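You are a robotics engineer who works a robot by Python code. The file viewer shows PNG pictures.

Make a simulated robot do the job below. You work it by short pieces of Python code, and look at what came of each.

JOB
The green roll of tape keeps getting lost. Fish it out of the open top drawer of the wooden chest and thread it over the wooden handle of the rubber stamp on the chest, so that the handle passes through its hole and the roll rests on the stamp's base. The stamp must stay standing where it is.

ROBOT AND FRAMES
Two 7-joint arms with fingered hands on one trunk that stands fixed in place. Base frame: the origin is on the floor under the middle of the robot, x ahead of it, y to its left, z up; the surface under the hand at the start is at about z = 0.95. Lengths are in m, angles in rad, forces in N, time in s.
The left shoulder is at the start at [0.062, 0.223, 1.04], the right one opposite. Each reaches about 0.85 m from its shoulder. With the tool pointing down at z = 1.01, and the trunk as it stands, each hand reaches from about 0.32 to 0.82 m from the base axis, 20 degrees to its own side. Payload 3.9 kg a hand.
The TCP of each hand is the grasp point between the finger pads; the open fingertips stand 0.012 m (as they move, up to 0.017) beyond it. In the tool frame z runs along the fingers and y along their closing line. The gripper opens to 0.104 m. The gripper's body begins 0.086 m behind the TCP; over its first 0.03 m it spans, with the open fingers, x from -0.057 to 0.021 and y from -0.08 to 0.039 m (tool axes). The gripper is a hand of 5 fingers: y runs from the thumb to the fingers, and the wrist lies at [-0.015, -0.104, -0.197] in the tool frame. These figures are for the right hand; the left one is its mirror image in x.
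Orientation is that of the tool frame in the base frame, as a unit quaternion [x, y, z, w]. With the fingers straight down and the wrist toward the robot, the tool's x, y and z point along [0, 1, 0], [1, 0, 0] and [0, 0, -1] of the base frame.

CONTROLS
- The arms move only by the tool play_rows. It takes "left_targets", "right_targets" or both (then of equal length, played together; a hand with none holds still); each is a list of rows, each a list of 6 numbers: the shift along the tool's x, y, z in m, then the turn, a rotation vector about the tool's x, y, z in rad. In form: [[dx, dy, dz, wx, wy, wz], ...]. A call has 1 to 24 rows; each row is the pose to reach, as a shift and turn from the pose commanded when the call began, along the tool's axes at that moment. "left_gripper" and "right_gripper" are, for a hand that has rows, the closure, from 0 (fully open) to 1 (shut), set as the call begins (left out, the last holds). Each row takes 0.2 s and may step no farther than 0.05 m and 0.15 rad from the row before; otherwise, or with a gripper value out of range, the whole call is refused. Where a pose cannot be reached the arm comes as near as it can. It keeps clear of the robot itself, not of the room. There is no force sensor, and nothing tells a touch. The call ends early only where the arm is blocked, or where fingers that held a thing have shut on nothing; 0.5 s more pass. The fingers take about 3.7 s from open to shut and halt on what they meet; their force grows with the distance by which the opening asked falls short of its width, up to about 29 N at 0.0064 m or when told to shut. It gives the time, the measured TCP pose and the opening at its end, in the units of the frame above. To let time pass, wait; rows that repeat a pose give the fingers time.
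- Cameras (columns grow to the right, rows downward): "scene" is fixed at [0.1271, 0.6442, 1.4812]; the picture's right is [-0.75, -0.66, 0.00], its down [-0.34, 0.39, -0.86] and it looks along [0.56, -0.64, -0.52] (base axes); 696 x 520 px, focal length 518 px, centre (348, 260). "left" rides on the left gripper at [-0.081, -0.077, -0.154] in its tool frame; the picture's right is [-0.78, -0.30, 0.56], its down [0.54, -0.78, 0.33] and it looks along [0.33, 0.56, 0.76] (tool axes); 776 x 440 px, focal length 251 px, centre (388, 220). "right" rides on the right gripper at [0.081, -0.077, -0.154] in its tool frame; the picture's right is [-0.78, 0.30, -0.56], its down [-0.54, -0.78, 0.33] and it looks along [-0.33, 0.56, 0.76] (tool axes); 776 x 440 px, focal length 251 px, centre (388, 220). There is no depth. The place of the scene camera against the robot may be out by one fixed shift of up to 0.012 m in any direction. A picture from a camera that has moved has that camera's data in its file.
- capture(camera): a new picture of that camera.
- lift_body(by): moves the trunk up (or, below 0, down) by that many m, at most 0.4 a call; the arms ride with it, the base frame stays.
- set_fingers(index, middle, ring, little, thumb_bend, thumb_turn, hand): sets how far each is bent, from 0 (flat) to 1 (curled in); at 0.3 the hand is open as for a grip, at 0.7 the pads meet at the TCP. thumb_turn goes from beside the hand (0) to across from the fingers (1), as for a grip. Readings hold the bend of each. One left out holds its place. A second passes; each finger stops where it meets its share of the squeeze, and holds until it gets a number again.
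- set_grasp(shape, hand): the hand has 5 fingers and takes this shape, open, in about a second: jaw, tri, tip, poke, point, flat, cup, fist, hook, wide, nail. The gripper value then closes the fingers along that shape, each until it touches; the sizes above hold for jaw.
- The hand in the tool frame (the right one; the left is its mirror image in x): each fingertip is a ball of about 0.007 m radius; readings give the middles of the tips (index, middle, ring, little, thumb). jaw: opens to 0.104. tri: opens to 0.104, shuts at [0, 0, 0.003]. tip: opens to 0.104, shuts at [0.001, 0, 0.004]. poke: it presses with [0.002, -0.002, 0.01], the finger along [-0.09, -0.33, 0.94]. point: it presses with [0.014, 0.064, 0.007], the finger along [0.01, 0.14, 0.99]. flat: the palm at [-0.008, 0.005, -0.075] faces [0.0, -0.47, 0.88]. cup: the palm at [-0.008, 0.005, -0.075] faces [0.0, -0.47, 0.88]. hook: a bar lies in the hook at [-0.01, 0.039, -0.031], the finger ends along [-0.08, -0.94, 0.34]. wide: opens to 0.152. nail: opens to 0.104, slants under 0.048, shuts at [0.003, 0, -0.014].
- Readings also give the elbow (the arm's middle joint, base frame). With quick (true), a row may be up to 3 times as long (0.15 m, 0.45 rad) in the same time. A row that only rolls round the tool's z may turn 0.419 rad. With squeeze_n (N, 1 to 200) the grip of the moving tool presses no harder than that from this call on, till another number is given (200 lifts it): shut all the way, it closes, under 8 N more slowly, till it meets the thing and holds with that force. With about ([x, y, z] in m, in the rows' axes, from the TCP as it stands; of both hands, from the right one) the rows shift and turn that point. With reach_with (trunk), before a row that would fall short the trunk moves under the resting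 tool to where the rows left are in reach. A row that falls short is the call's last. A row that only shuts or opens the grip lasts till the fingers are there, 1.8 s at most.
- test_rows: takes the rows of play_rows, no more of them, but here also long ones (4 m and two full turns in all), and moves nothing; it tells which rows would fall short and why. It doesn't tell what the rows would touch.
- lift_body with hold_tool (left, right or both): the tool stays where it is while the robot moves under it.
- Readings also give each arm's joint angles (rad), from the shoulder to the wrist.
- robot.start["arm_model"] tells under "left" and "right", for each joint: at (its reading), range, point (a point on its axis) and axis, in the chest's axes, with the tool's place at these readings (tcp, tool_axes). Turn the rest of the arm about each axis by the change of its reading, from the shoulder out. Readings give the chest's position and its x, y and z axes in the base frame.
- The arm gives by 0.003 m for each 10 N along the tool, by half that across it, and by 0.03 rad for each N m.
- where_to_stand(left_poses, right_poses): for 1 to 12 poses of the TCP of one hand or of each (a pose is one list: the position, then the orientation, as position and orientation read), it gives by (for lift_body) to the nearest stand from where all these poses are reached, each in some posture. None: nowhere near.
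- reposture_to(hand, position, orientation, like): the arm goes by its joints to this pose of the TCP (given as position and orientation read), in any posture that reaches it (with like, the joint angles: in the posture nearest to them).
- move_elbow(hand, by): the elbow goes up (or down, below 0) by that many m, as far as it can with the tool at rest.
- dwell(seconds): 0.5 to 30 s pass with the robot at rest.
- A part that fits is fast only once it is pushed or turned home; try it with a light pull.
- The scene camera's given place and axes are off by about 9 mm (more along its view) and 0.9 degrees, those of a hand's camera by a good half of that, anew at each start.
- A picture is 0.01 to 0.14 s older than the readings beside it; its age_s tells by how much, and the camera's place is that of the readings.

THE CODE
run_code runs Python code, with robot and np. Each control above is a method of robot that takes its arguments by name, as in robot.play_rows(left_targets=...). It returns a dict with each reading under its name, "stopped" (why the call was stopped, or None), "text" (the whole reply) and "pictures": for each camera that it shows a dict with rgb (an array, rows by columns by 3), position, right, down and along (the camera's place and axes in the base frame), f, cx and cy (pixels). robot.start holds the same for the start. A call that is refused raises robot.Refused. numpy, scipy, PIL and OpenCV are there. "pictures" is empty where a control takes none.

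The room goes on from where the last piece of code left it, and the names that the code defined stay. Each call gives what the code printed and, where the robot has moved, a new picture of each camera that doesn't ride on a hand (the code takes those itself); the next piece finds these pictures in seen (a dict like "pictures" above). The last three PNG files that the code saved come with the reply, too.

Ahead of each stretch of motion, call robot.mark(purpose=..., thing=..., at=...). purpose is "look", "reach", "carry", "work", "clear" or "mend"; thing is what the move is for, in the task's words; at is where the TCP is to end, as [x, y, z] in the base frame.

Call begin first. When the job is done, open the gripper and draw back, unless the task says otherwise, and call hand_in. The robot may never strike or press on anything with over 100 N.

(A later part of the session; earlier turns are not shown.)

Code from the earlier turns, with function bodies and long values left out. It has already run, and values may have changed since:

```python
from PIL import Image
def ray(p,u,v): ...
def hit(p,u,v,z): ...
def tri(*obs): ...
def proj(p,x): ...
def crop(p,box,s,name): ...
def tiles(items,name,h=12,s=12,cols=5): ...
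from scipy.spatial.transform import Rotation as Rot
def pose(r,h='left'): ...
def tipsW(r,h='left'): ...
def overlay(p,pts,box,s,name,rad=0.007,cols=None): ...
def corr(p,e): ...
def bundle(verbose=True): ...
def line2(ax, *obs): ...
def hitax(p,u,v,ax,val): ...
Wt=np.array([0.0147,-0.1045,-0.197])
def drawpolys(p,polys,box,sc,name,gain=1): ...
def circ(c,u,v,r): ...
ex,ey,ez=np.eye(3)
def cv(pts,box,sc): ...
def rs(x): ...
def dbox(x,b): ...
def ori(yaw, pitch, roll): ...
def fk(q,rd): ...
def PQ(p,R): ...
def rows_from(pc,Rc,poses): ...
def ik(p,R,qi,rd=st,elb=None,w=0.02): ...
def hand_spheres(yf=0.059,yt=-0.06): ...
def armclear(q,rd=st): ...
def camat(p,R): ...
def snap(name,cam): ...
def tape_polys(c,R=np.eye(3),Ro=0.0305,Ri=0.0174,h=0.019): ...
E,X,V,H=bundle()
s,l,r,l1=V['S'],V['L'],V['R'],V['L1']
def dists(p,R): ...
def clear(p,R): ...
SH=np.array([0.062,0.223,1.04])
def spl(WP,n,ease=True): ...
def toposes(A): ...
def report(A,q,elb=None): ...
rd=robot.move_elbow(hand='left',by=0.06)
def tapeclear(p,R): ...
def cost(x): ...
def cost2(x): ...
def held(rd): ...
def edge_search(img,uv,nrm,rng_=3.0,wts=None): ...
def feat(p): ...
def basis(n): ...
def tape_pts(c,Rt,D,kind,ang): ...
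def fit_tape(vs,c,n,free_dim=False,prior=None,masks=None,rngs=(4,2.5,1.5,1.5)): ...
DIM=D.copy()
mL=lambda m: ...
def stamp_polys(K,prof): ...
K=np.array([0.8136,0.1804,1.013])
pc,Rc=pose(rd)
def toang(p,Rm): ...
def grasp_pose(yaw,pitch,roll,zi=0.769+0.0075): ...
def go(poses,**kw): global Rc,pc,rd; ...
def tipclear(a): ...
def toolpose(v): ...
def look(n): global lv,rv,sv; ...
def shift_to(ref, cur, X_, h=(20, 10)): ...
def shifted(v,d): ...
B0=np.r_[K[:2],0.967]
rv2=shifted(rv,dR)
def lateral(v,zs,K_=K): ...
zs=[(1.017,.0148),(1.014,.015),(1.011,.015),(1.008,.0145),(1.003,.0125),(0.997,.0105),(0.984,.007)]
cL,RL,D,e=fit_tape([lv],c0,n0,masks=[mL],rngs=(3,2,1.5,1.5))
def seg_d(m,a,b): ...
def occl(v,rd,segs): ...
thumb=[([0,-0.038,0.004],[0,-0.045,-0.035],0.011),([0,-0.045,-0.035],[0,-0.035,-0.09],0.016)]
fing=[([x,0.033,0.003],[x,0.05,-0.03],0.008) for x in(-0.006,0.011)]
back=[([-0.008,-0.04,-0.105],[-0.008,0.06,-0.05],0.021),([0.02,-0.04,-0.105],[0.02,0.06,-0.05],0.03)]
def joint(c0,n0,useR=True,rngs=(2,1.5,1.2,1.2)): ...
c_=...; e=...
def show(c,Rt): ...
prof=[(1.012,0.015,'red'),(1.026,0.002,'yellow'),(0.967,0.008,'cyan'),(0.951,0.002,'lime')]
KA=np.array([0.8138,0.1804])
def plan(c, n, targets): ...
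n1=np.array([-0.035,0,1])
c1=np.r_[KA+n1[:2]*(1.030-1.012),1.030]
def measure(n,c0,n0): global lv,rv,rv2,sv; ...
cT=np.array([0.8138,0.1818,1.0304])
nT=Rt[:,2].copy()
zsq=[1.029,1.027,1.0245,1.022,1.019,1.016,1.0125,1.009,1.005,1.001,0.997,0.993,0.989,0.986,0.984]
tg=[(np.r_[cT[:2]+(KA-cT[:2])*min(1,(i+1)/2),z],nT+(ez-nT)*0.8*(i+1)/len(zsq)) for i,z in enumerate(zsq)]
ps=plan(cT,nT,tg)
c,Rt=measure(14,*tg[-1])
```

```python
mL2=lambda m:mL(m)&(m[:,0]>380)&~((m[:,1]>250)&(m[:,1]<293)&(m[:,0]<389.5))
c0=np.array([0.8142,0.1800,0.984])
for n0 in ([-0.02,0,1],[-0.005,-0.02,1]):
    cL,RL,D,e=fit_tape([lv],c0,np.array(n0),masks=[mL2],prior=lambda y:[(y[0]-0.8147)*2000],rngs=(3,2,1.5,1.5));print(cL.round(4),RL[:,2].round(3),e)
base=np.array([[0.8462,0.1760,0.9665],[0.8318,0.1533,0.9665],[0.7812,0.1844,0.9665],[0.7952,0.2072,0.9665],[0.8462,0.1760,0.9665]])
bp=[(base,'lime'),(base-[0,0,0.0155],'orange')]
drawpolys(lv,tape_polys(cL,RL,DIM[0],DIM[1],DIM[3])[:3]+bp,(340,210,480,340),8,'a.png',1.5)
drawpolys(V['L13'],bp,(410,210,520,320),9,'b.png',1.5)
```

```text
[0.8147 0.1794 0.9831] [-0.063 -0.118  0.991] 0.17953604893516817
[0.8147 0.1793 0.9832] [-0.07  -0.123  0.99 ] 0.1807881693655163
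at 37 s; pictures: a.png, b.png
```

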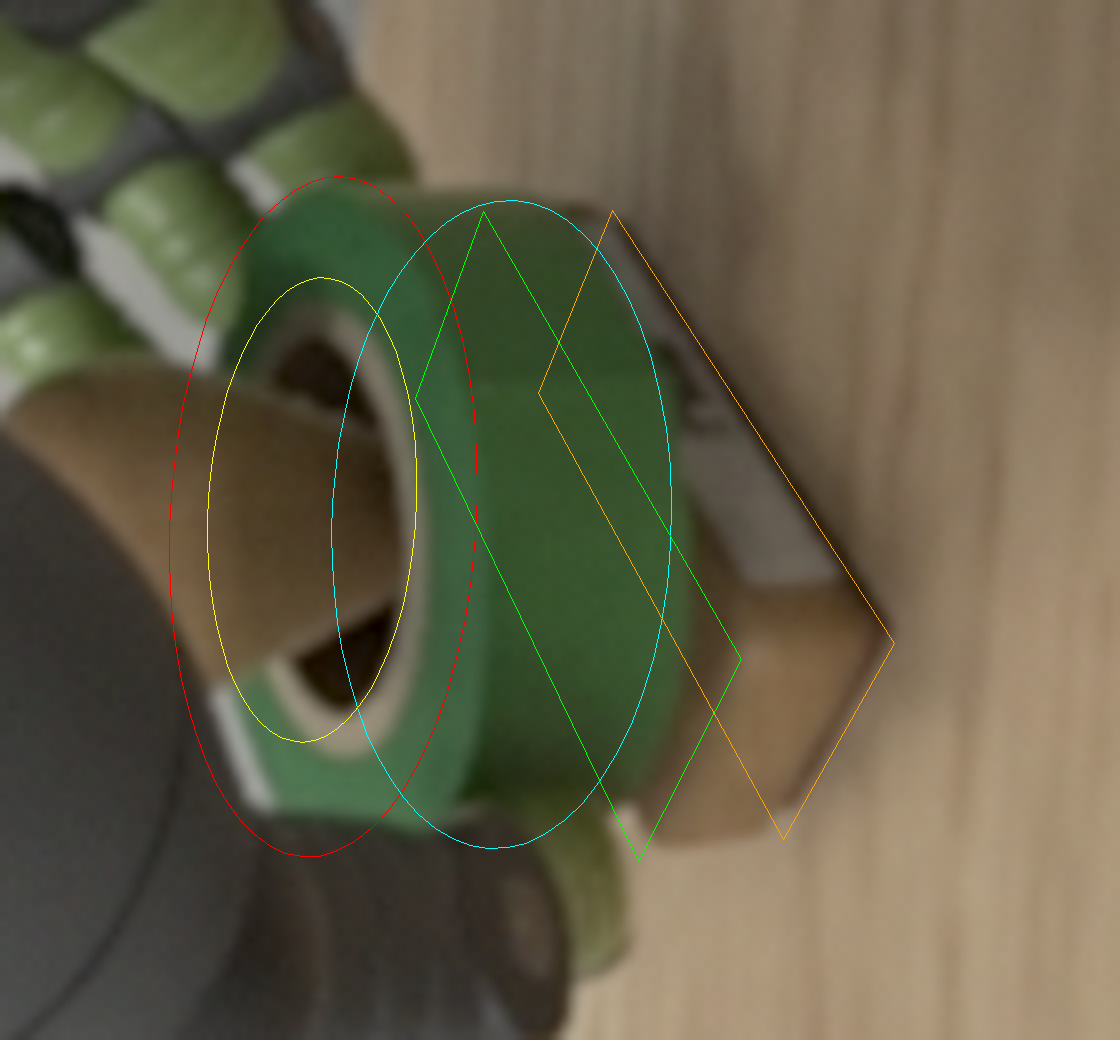

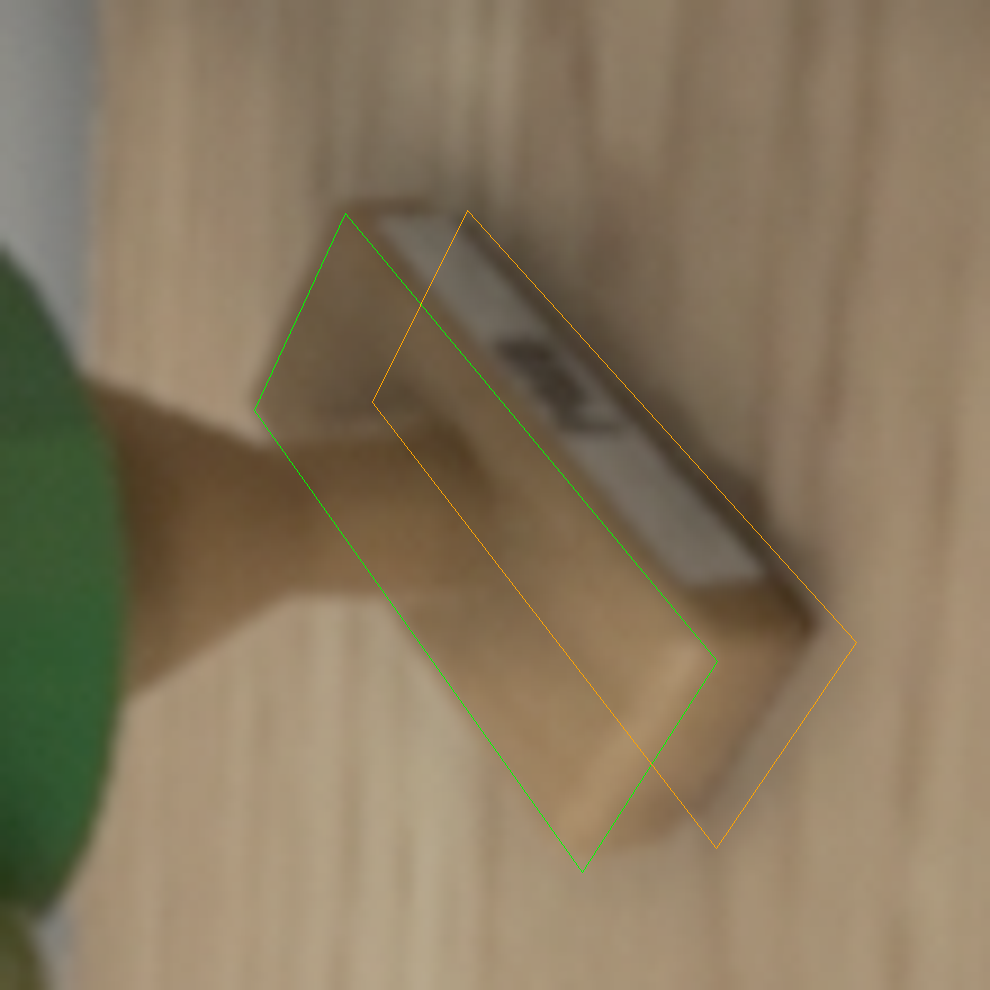

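```python
cT=np.array([0.8142,0.1808,0.9838]);nT=np.array([-0.035,0.018,1]);nT/=np.linalg.norm(nT)
cE=np.r_[KA,0.9769];nE=np.array([-0.008,0.002,1])
ps=plan(cT,nT,[(cT+(cE-cT)*f,nT+(nE-nT)*f) for f in (0.35,0.65,0.87,1)])
robot.mark(purpose='carry',thing='green roll of tape',at=[float(x) for x in ps[-1][0]])
go(ps);print(rd['left_fingertips'],tipsW(rd).round(4))
lv=snap('L15','left');sv=snap('S15','scene')
pl=tape_polys(np.r_[KA,0.9765],np.eye(3),DIM[0],DIM[1],DIM[3])[:3]
drawpolys(lv,[],(340,210,480,340),8,'a.png',1.5)
u,v=proj(sv,K).astype(int);drawpolys(sv,pl+bp[:1],(u-35,v-25,u+35,v+45),13,'b.png',1.3)
```

```text
stopped None t 38.2 pos [0.8102 0.1745 0.9801] err [-0.0011  0.0006  0.0005] rot err [-0.003 -0.006  0.002]
q [1.998, 0.25, -1.77, 0.634, 1.667, -0.82, -0.595] elbow [0.3735, 0.2831, 1.1136] chest [0.025, 0.0012, 1.0454] open 0.0515 [0.5, 0.51, 0.56, 0.55, 0.51, 1.0]
[[-0.0057, 0.0324, 0.0036], [0.0105, 0.032, 0.0037], [0.0273, 0.0261, 0.0004], [0.0429, 0.0295, -0.0115], [0.0019, -0.0371, 0.0028]] [[0.8301 0.1485 0.9753]
 [0.8396 0.1582 0.984 ]
 [0.8444 0.1712 0.9957]
 [0.8511 0.1737 1.0143]
 [0.7876 0.204  0.9773]]
at 38 s; pictures: scene, a.png, b.png
```

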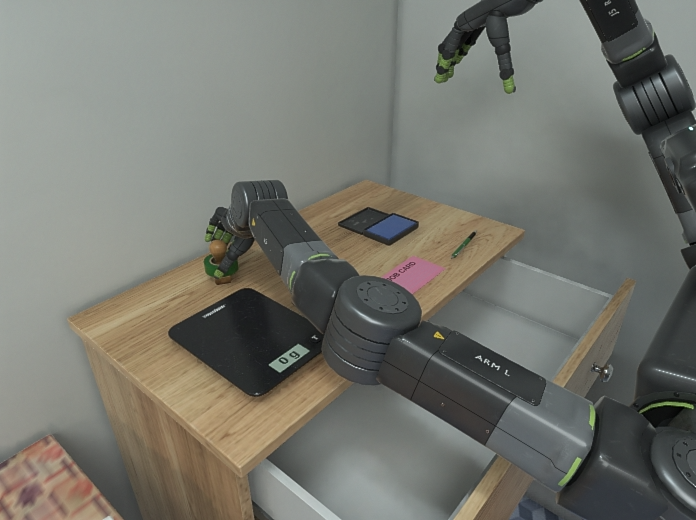

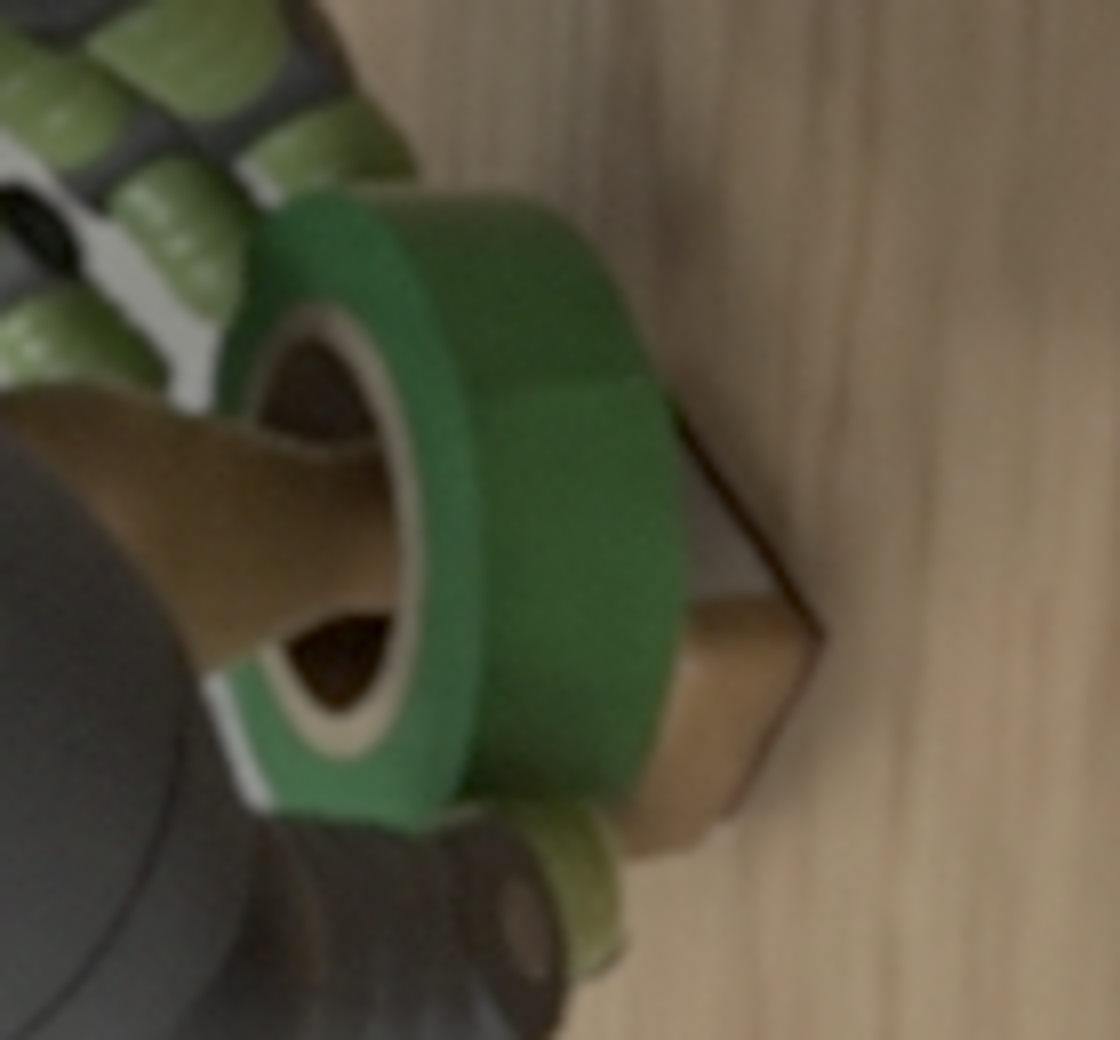

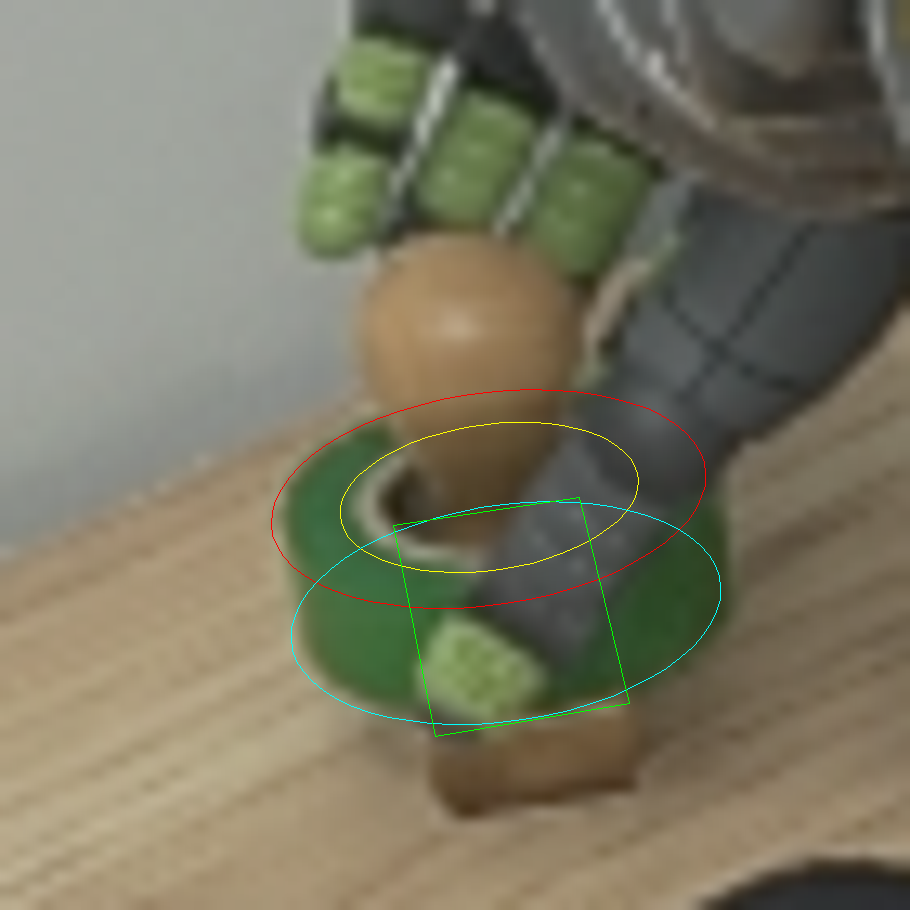

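```python
a_cur=toang(pc,Rc);zt=Rc[:,2]
a_f=np.r_[0.68,0.15,1.115,a_cur[3:]]
A=spl([a_cur,np.r_[pc-0.04*zt,a_cur[3:]],np.r_[pc-0.08*zt+[-0.004,0,0],a_cur[3:]],a_f],12)
t=robot.test_rows(left_targets=rows_from(pc,Rc,toposes(A)));print(t['text'])
robot.mark(purpose='clear',thing='green roll of tape',at=[float(x) for x in a_f[:3]])
go([(pc,Rc)],left_gripper=0.0)
if rd['left_opening']>0.085 and t['text'].startswith('every'):
    go(toposes(A))
lv=snap('L16','left');sv=snap('S16','scene');rv=snap('R16','right')
u,v=proj(lv,np.r_[KA,0.99]).astype(int);drawpolys(lv,[],(u-70,v-55,u+70,v+55),8,'a.png',1.3)
u,v=proj(sv,K).astype(int)
im=Image.new('RGB',(1400,700))
for i,v_ in enumerate((s,sv)): im.paste(Image.fromarray(v_['rgb']).crop((u-35,v-22,u+35,v+48)).resize((700,700),Image.BICUBIC),(700*i,0))
im.save('b.png')
c,Rt,D,e=fit_tape([sv,lv],np.r_[KA,0.977],ez,rngs=(2,1.5,1.2));print(c,Rt[:,2]);print(lateral(sv,zs[:4]))
```

```text
every row is in reach
left fingertips at the last pose, as now bent (base frame): [[0.699, 0.125, 1.109], [0.709, 0.135, 1.119], [0.713, 0.148, 1.13], [0.72, 0.151, 1.149], [0.656, 0.18, 1.112]]
stopped None t 40.0 pos [0.8102 0.1745 0.9798] err [-0.0011  0.0006  0.0002] rot err [-0.003 -0.006  0.002]
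q [1.998, 0.25, -1.772, 0.634, 1.667, -0.82, -0.595] elbow [0.3803, 0.2876, 1.1165] chest [0.0251, 0.0012, 1.0454] open 0.104 [0.3, 0.3, 0.3, 0.33, 0.3, 0.97]
stopped None t 42.9 pos [0.6777 0.1523 1.116 ] err [-0.0023  0.0023  0.001 ] rot err [-0.003 -0.006  0.002]
q [2.367, 0.49, -1.805, 1.265, 1.595, -1.052, -0.182] elbow [0.3091, 0.3608, 1.2087] chest [0.0262, 0.0008, 1.0479] open 0.104 [0.3, 0.3, 0.3, 0.33, 0.3, 0.97]
[0.81112561 0.18001933 0.97771801] [-0.00640427 -0.00202606  0.99997744]
(array([ 0.55,  0.83, -0.  ]), [(1.017, np.float64(-0.0), np.float64(15.06)), (1.014, np.float64(0.09), np.float64(15.35)), (1.011, np.float64(-0.18), np.float64(15.44)), (1.008, np.float64(-0.18), np.float64(15.3))])
at 43 s; pictures: scene, a.png, b.png
```

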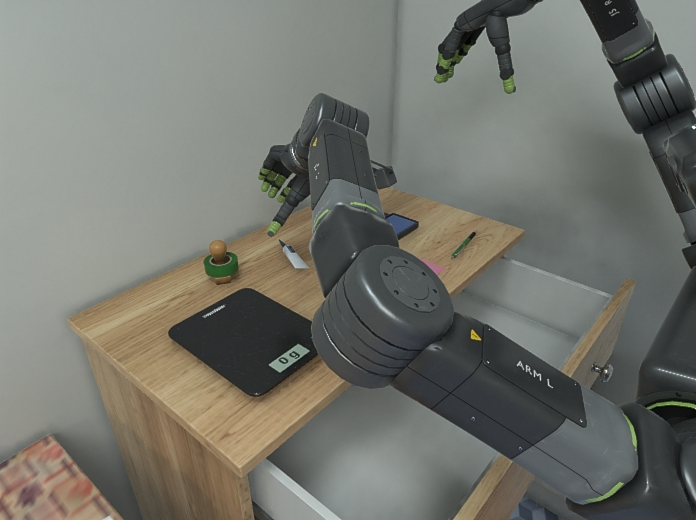

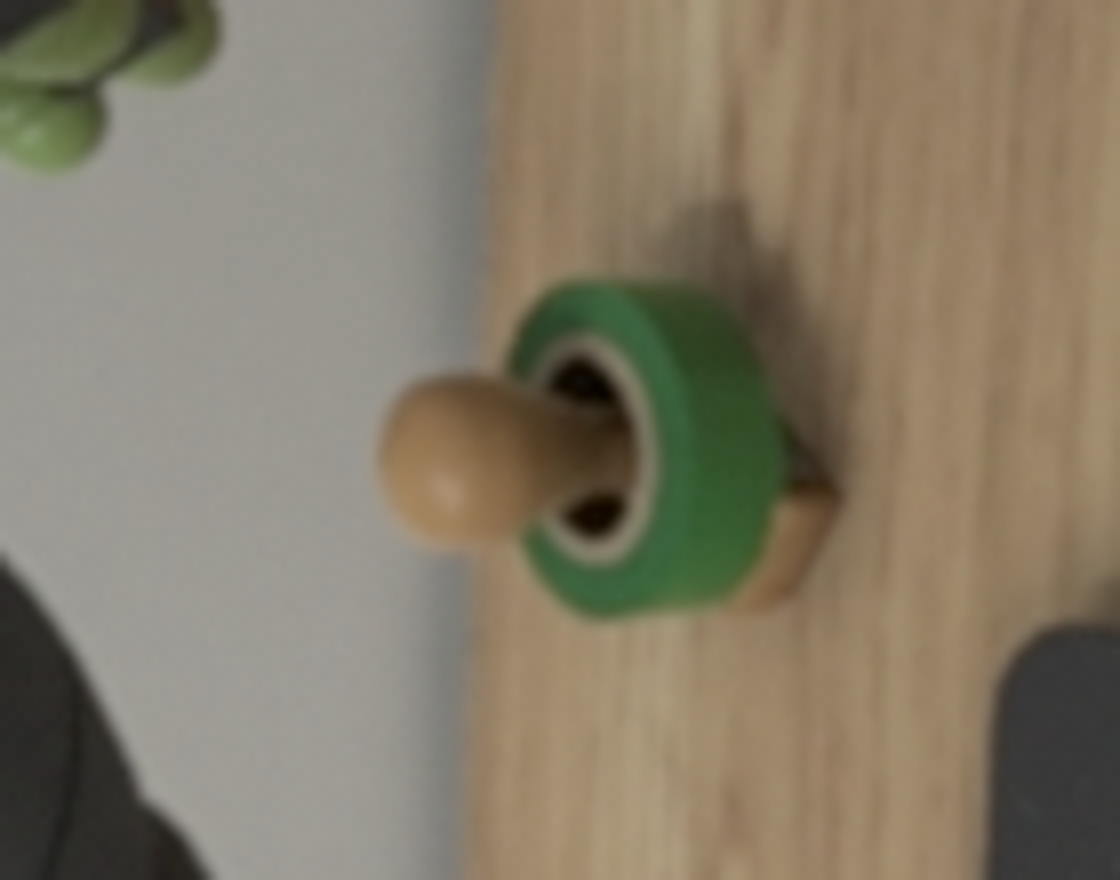

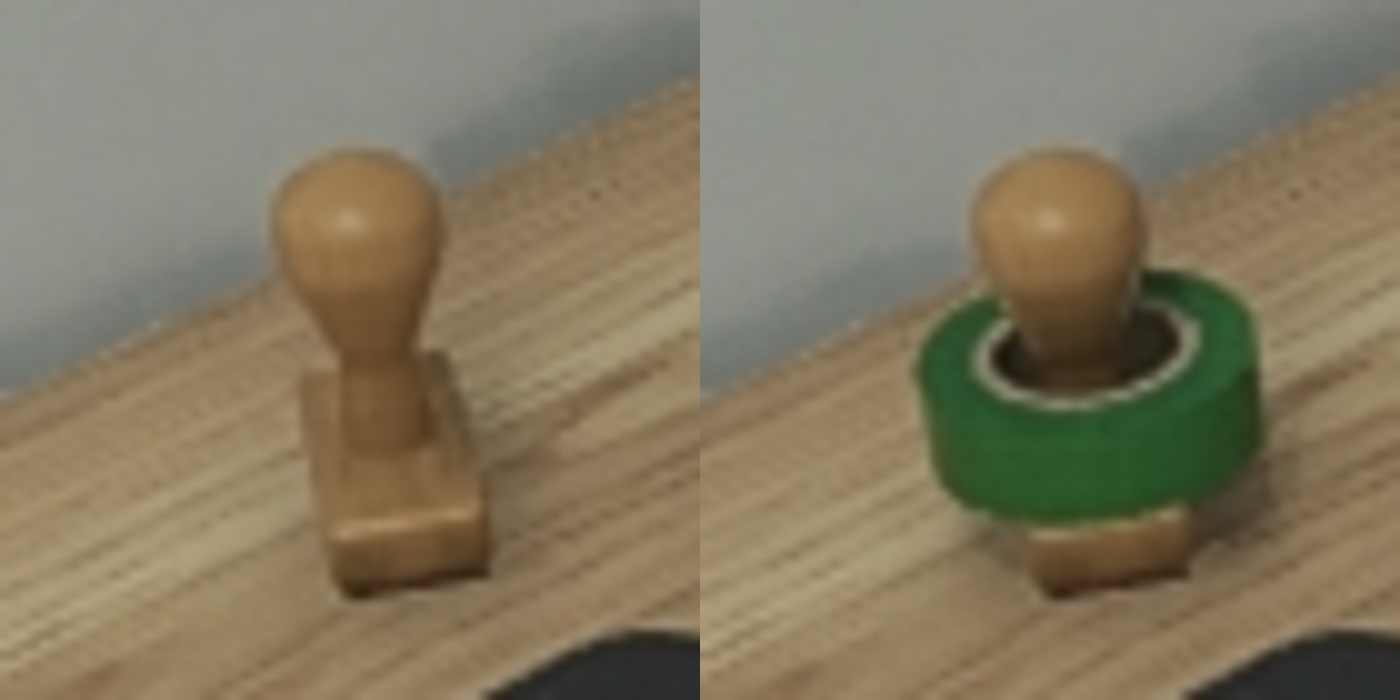

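Request:
hand_in()

```text
Handed in.
```

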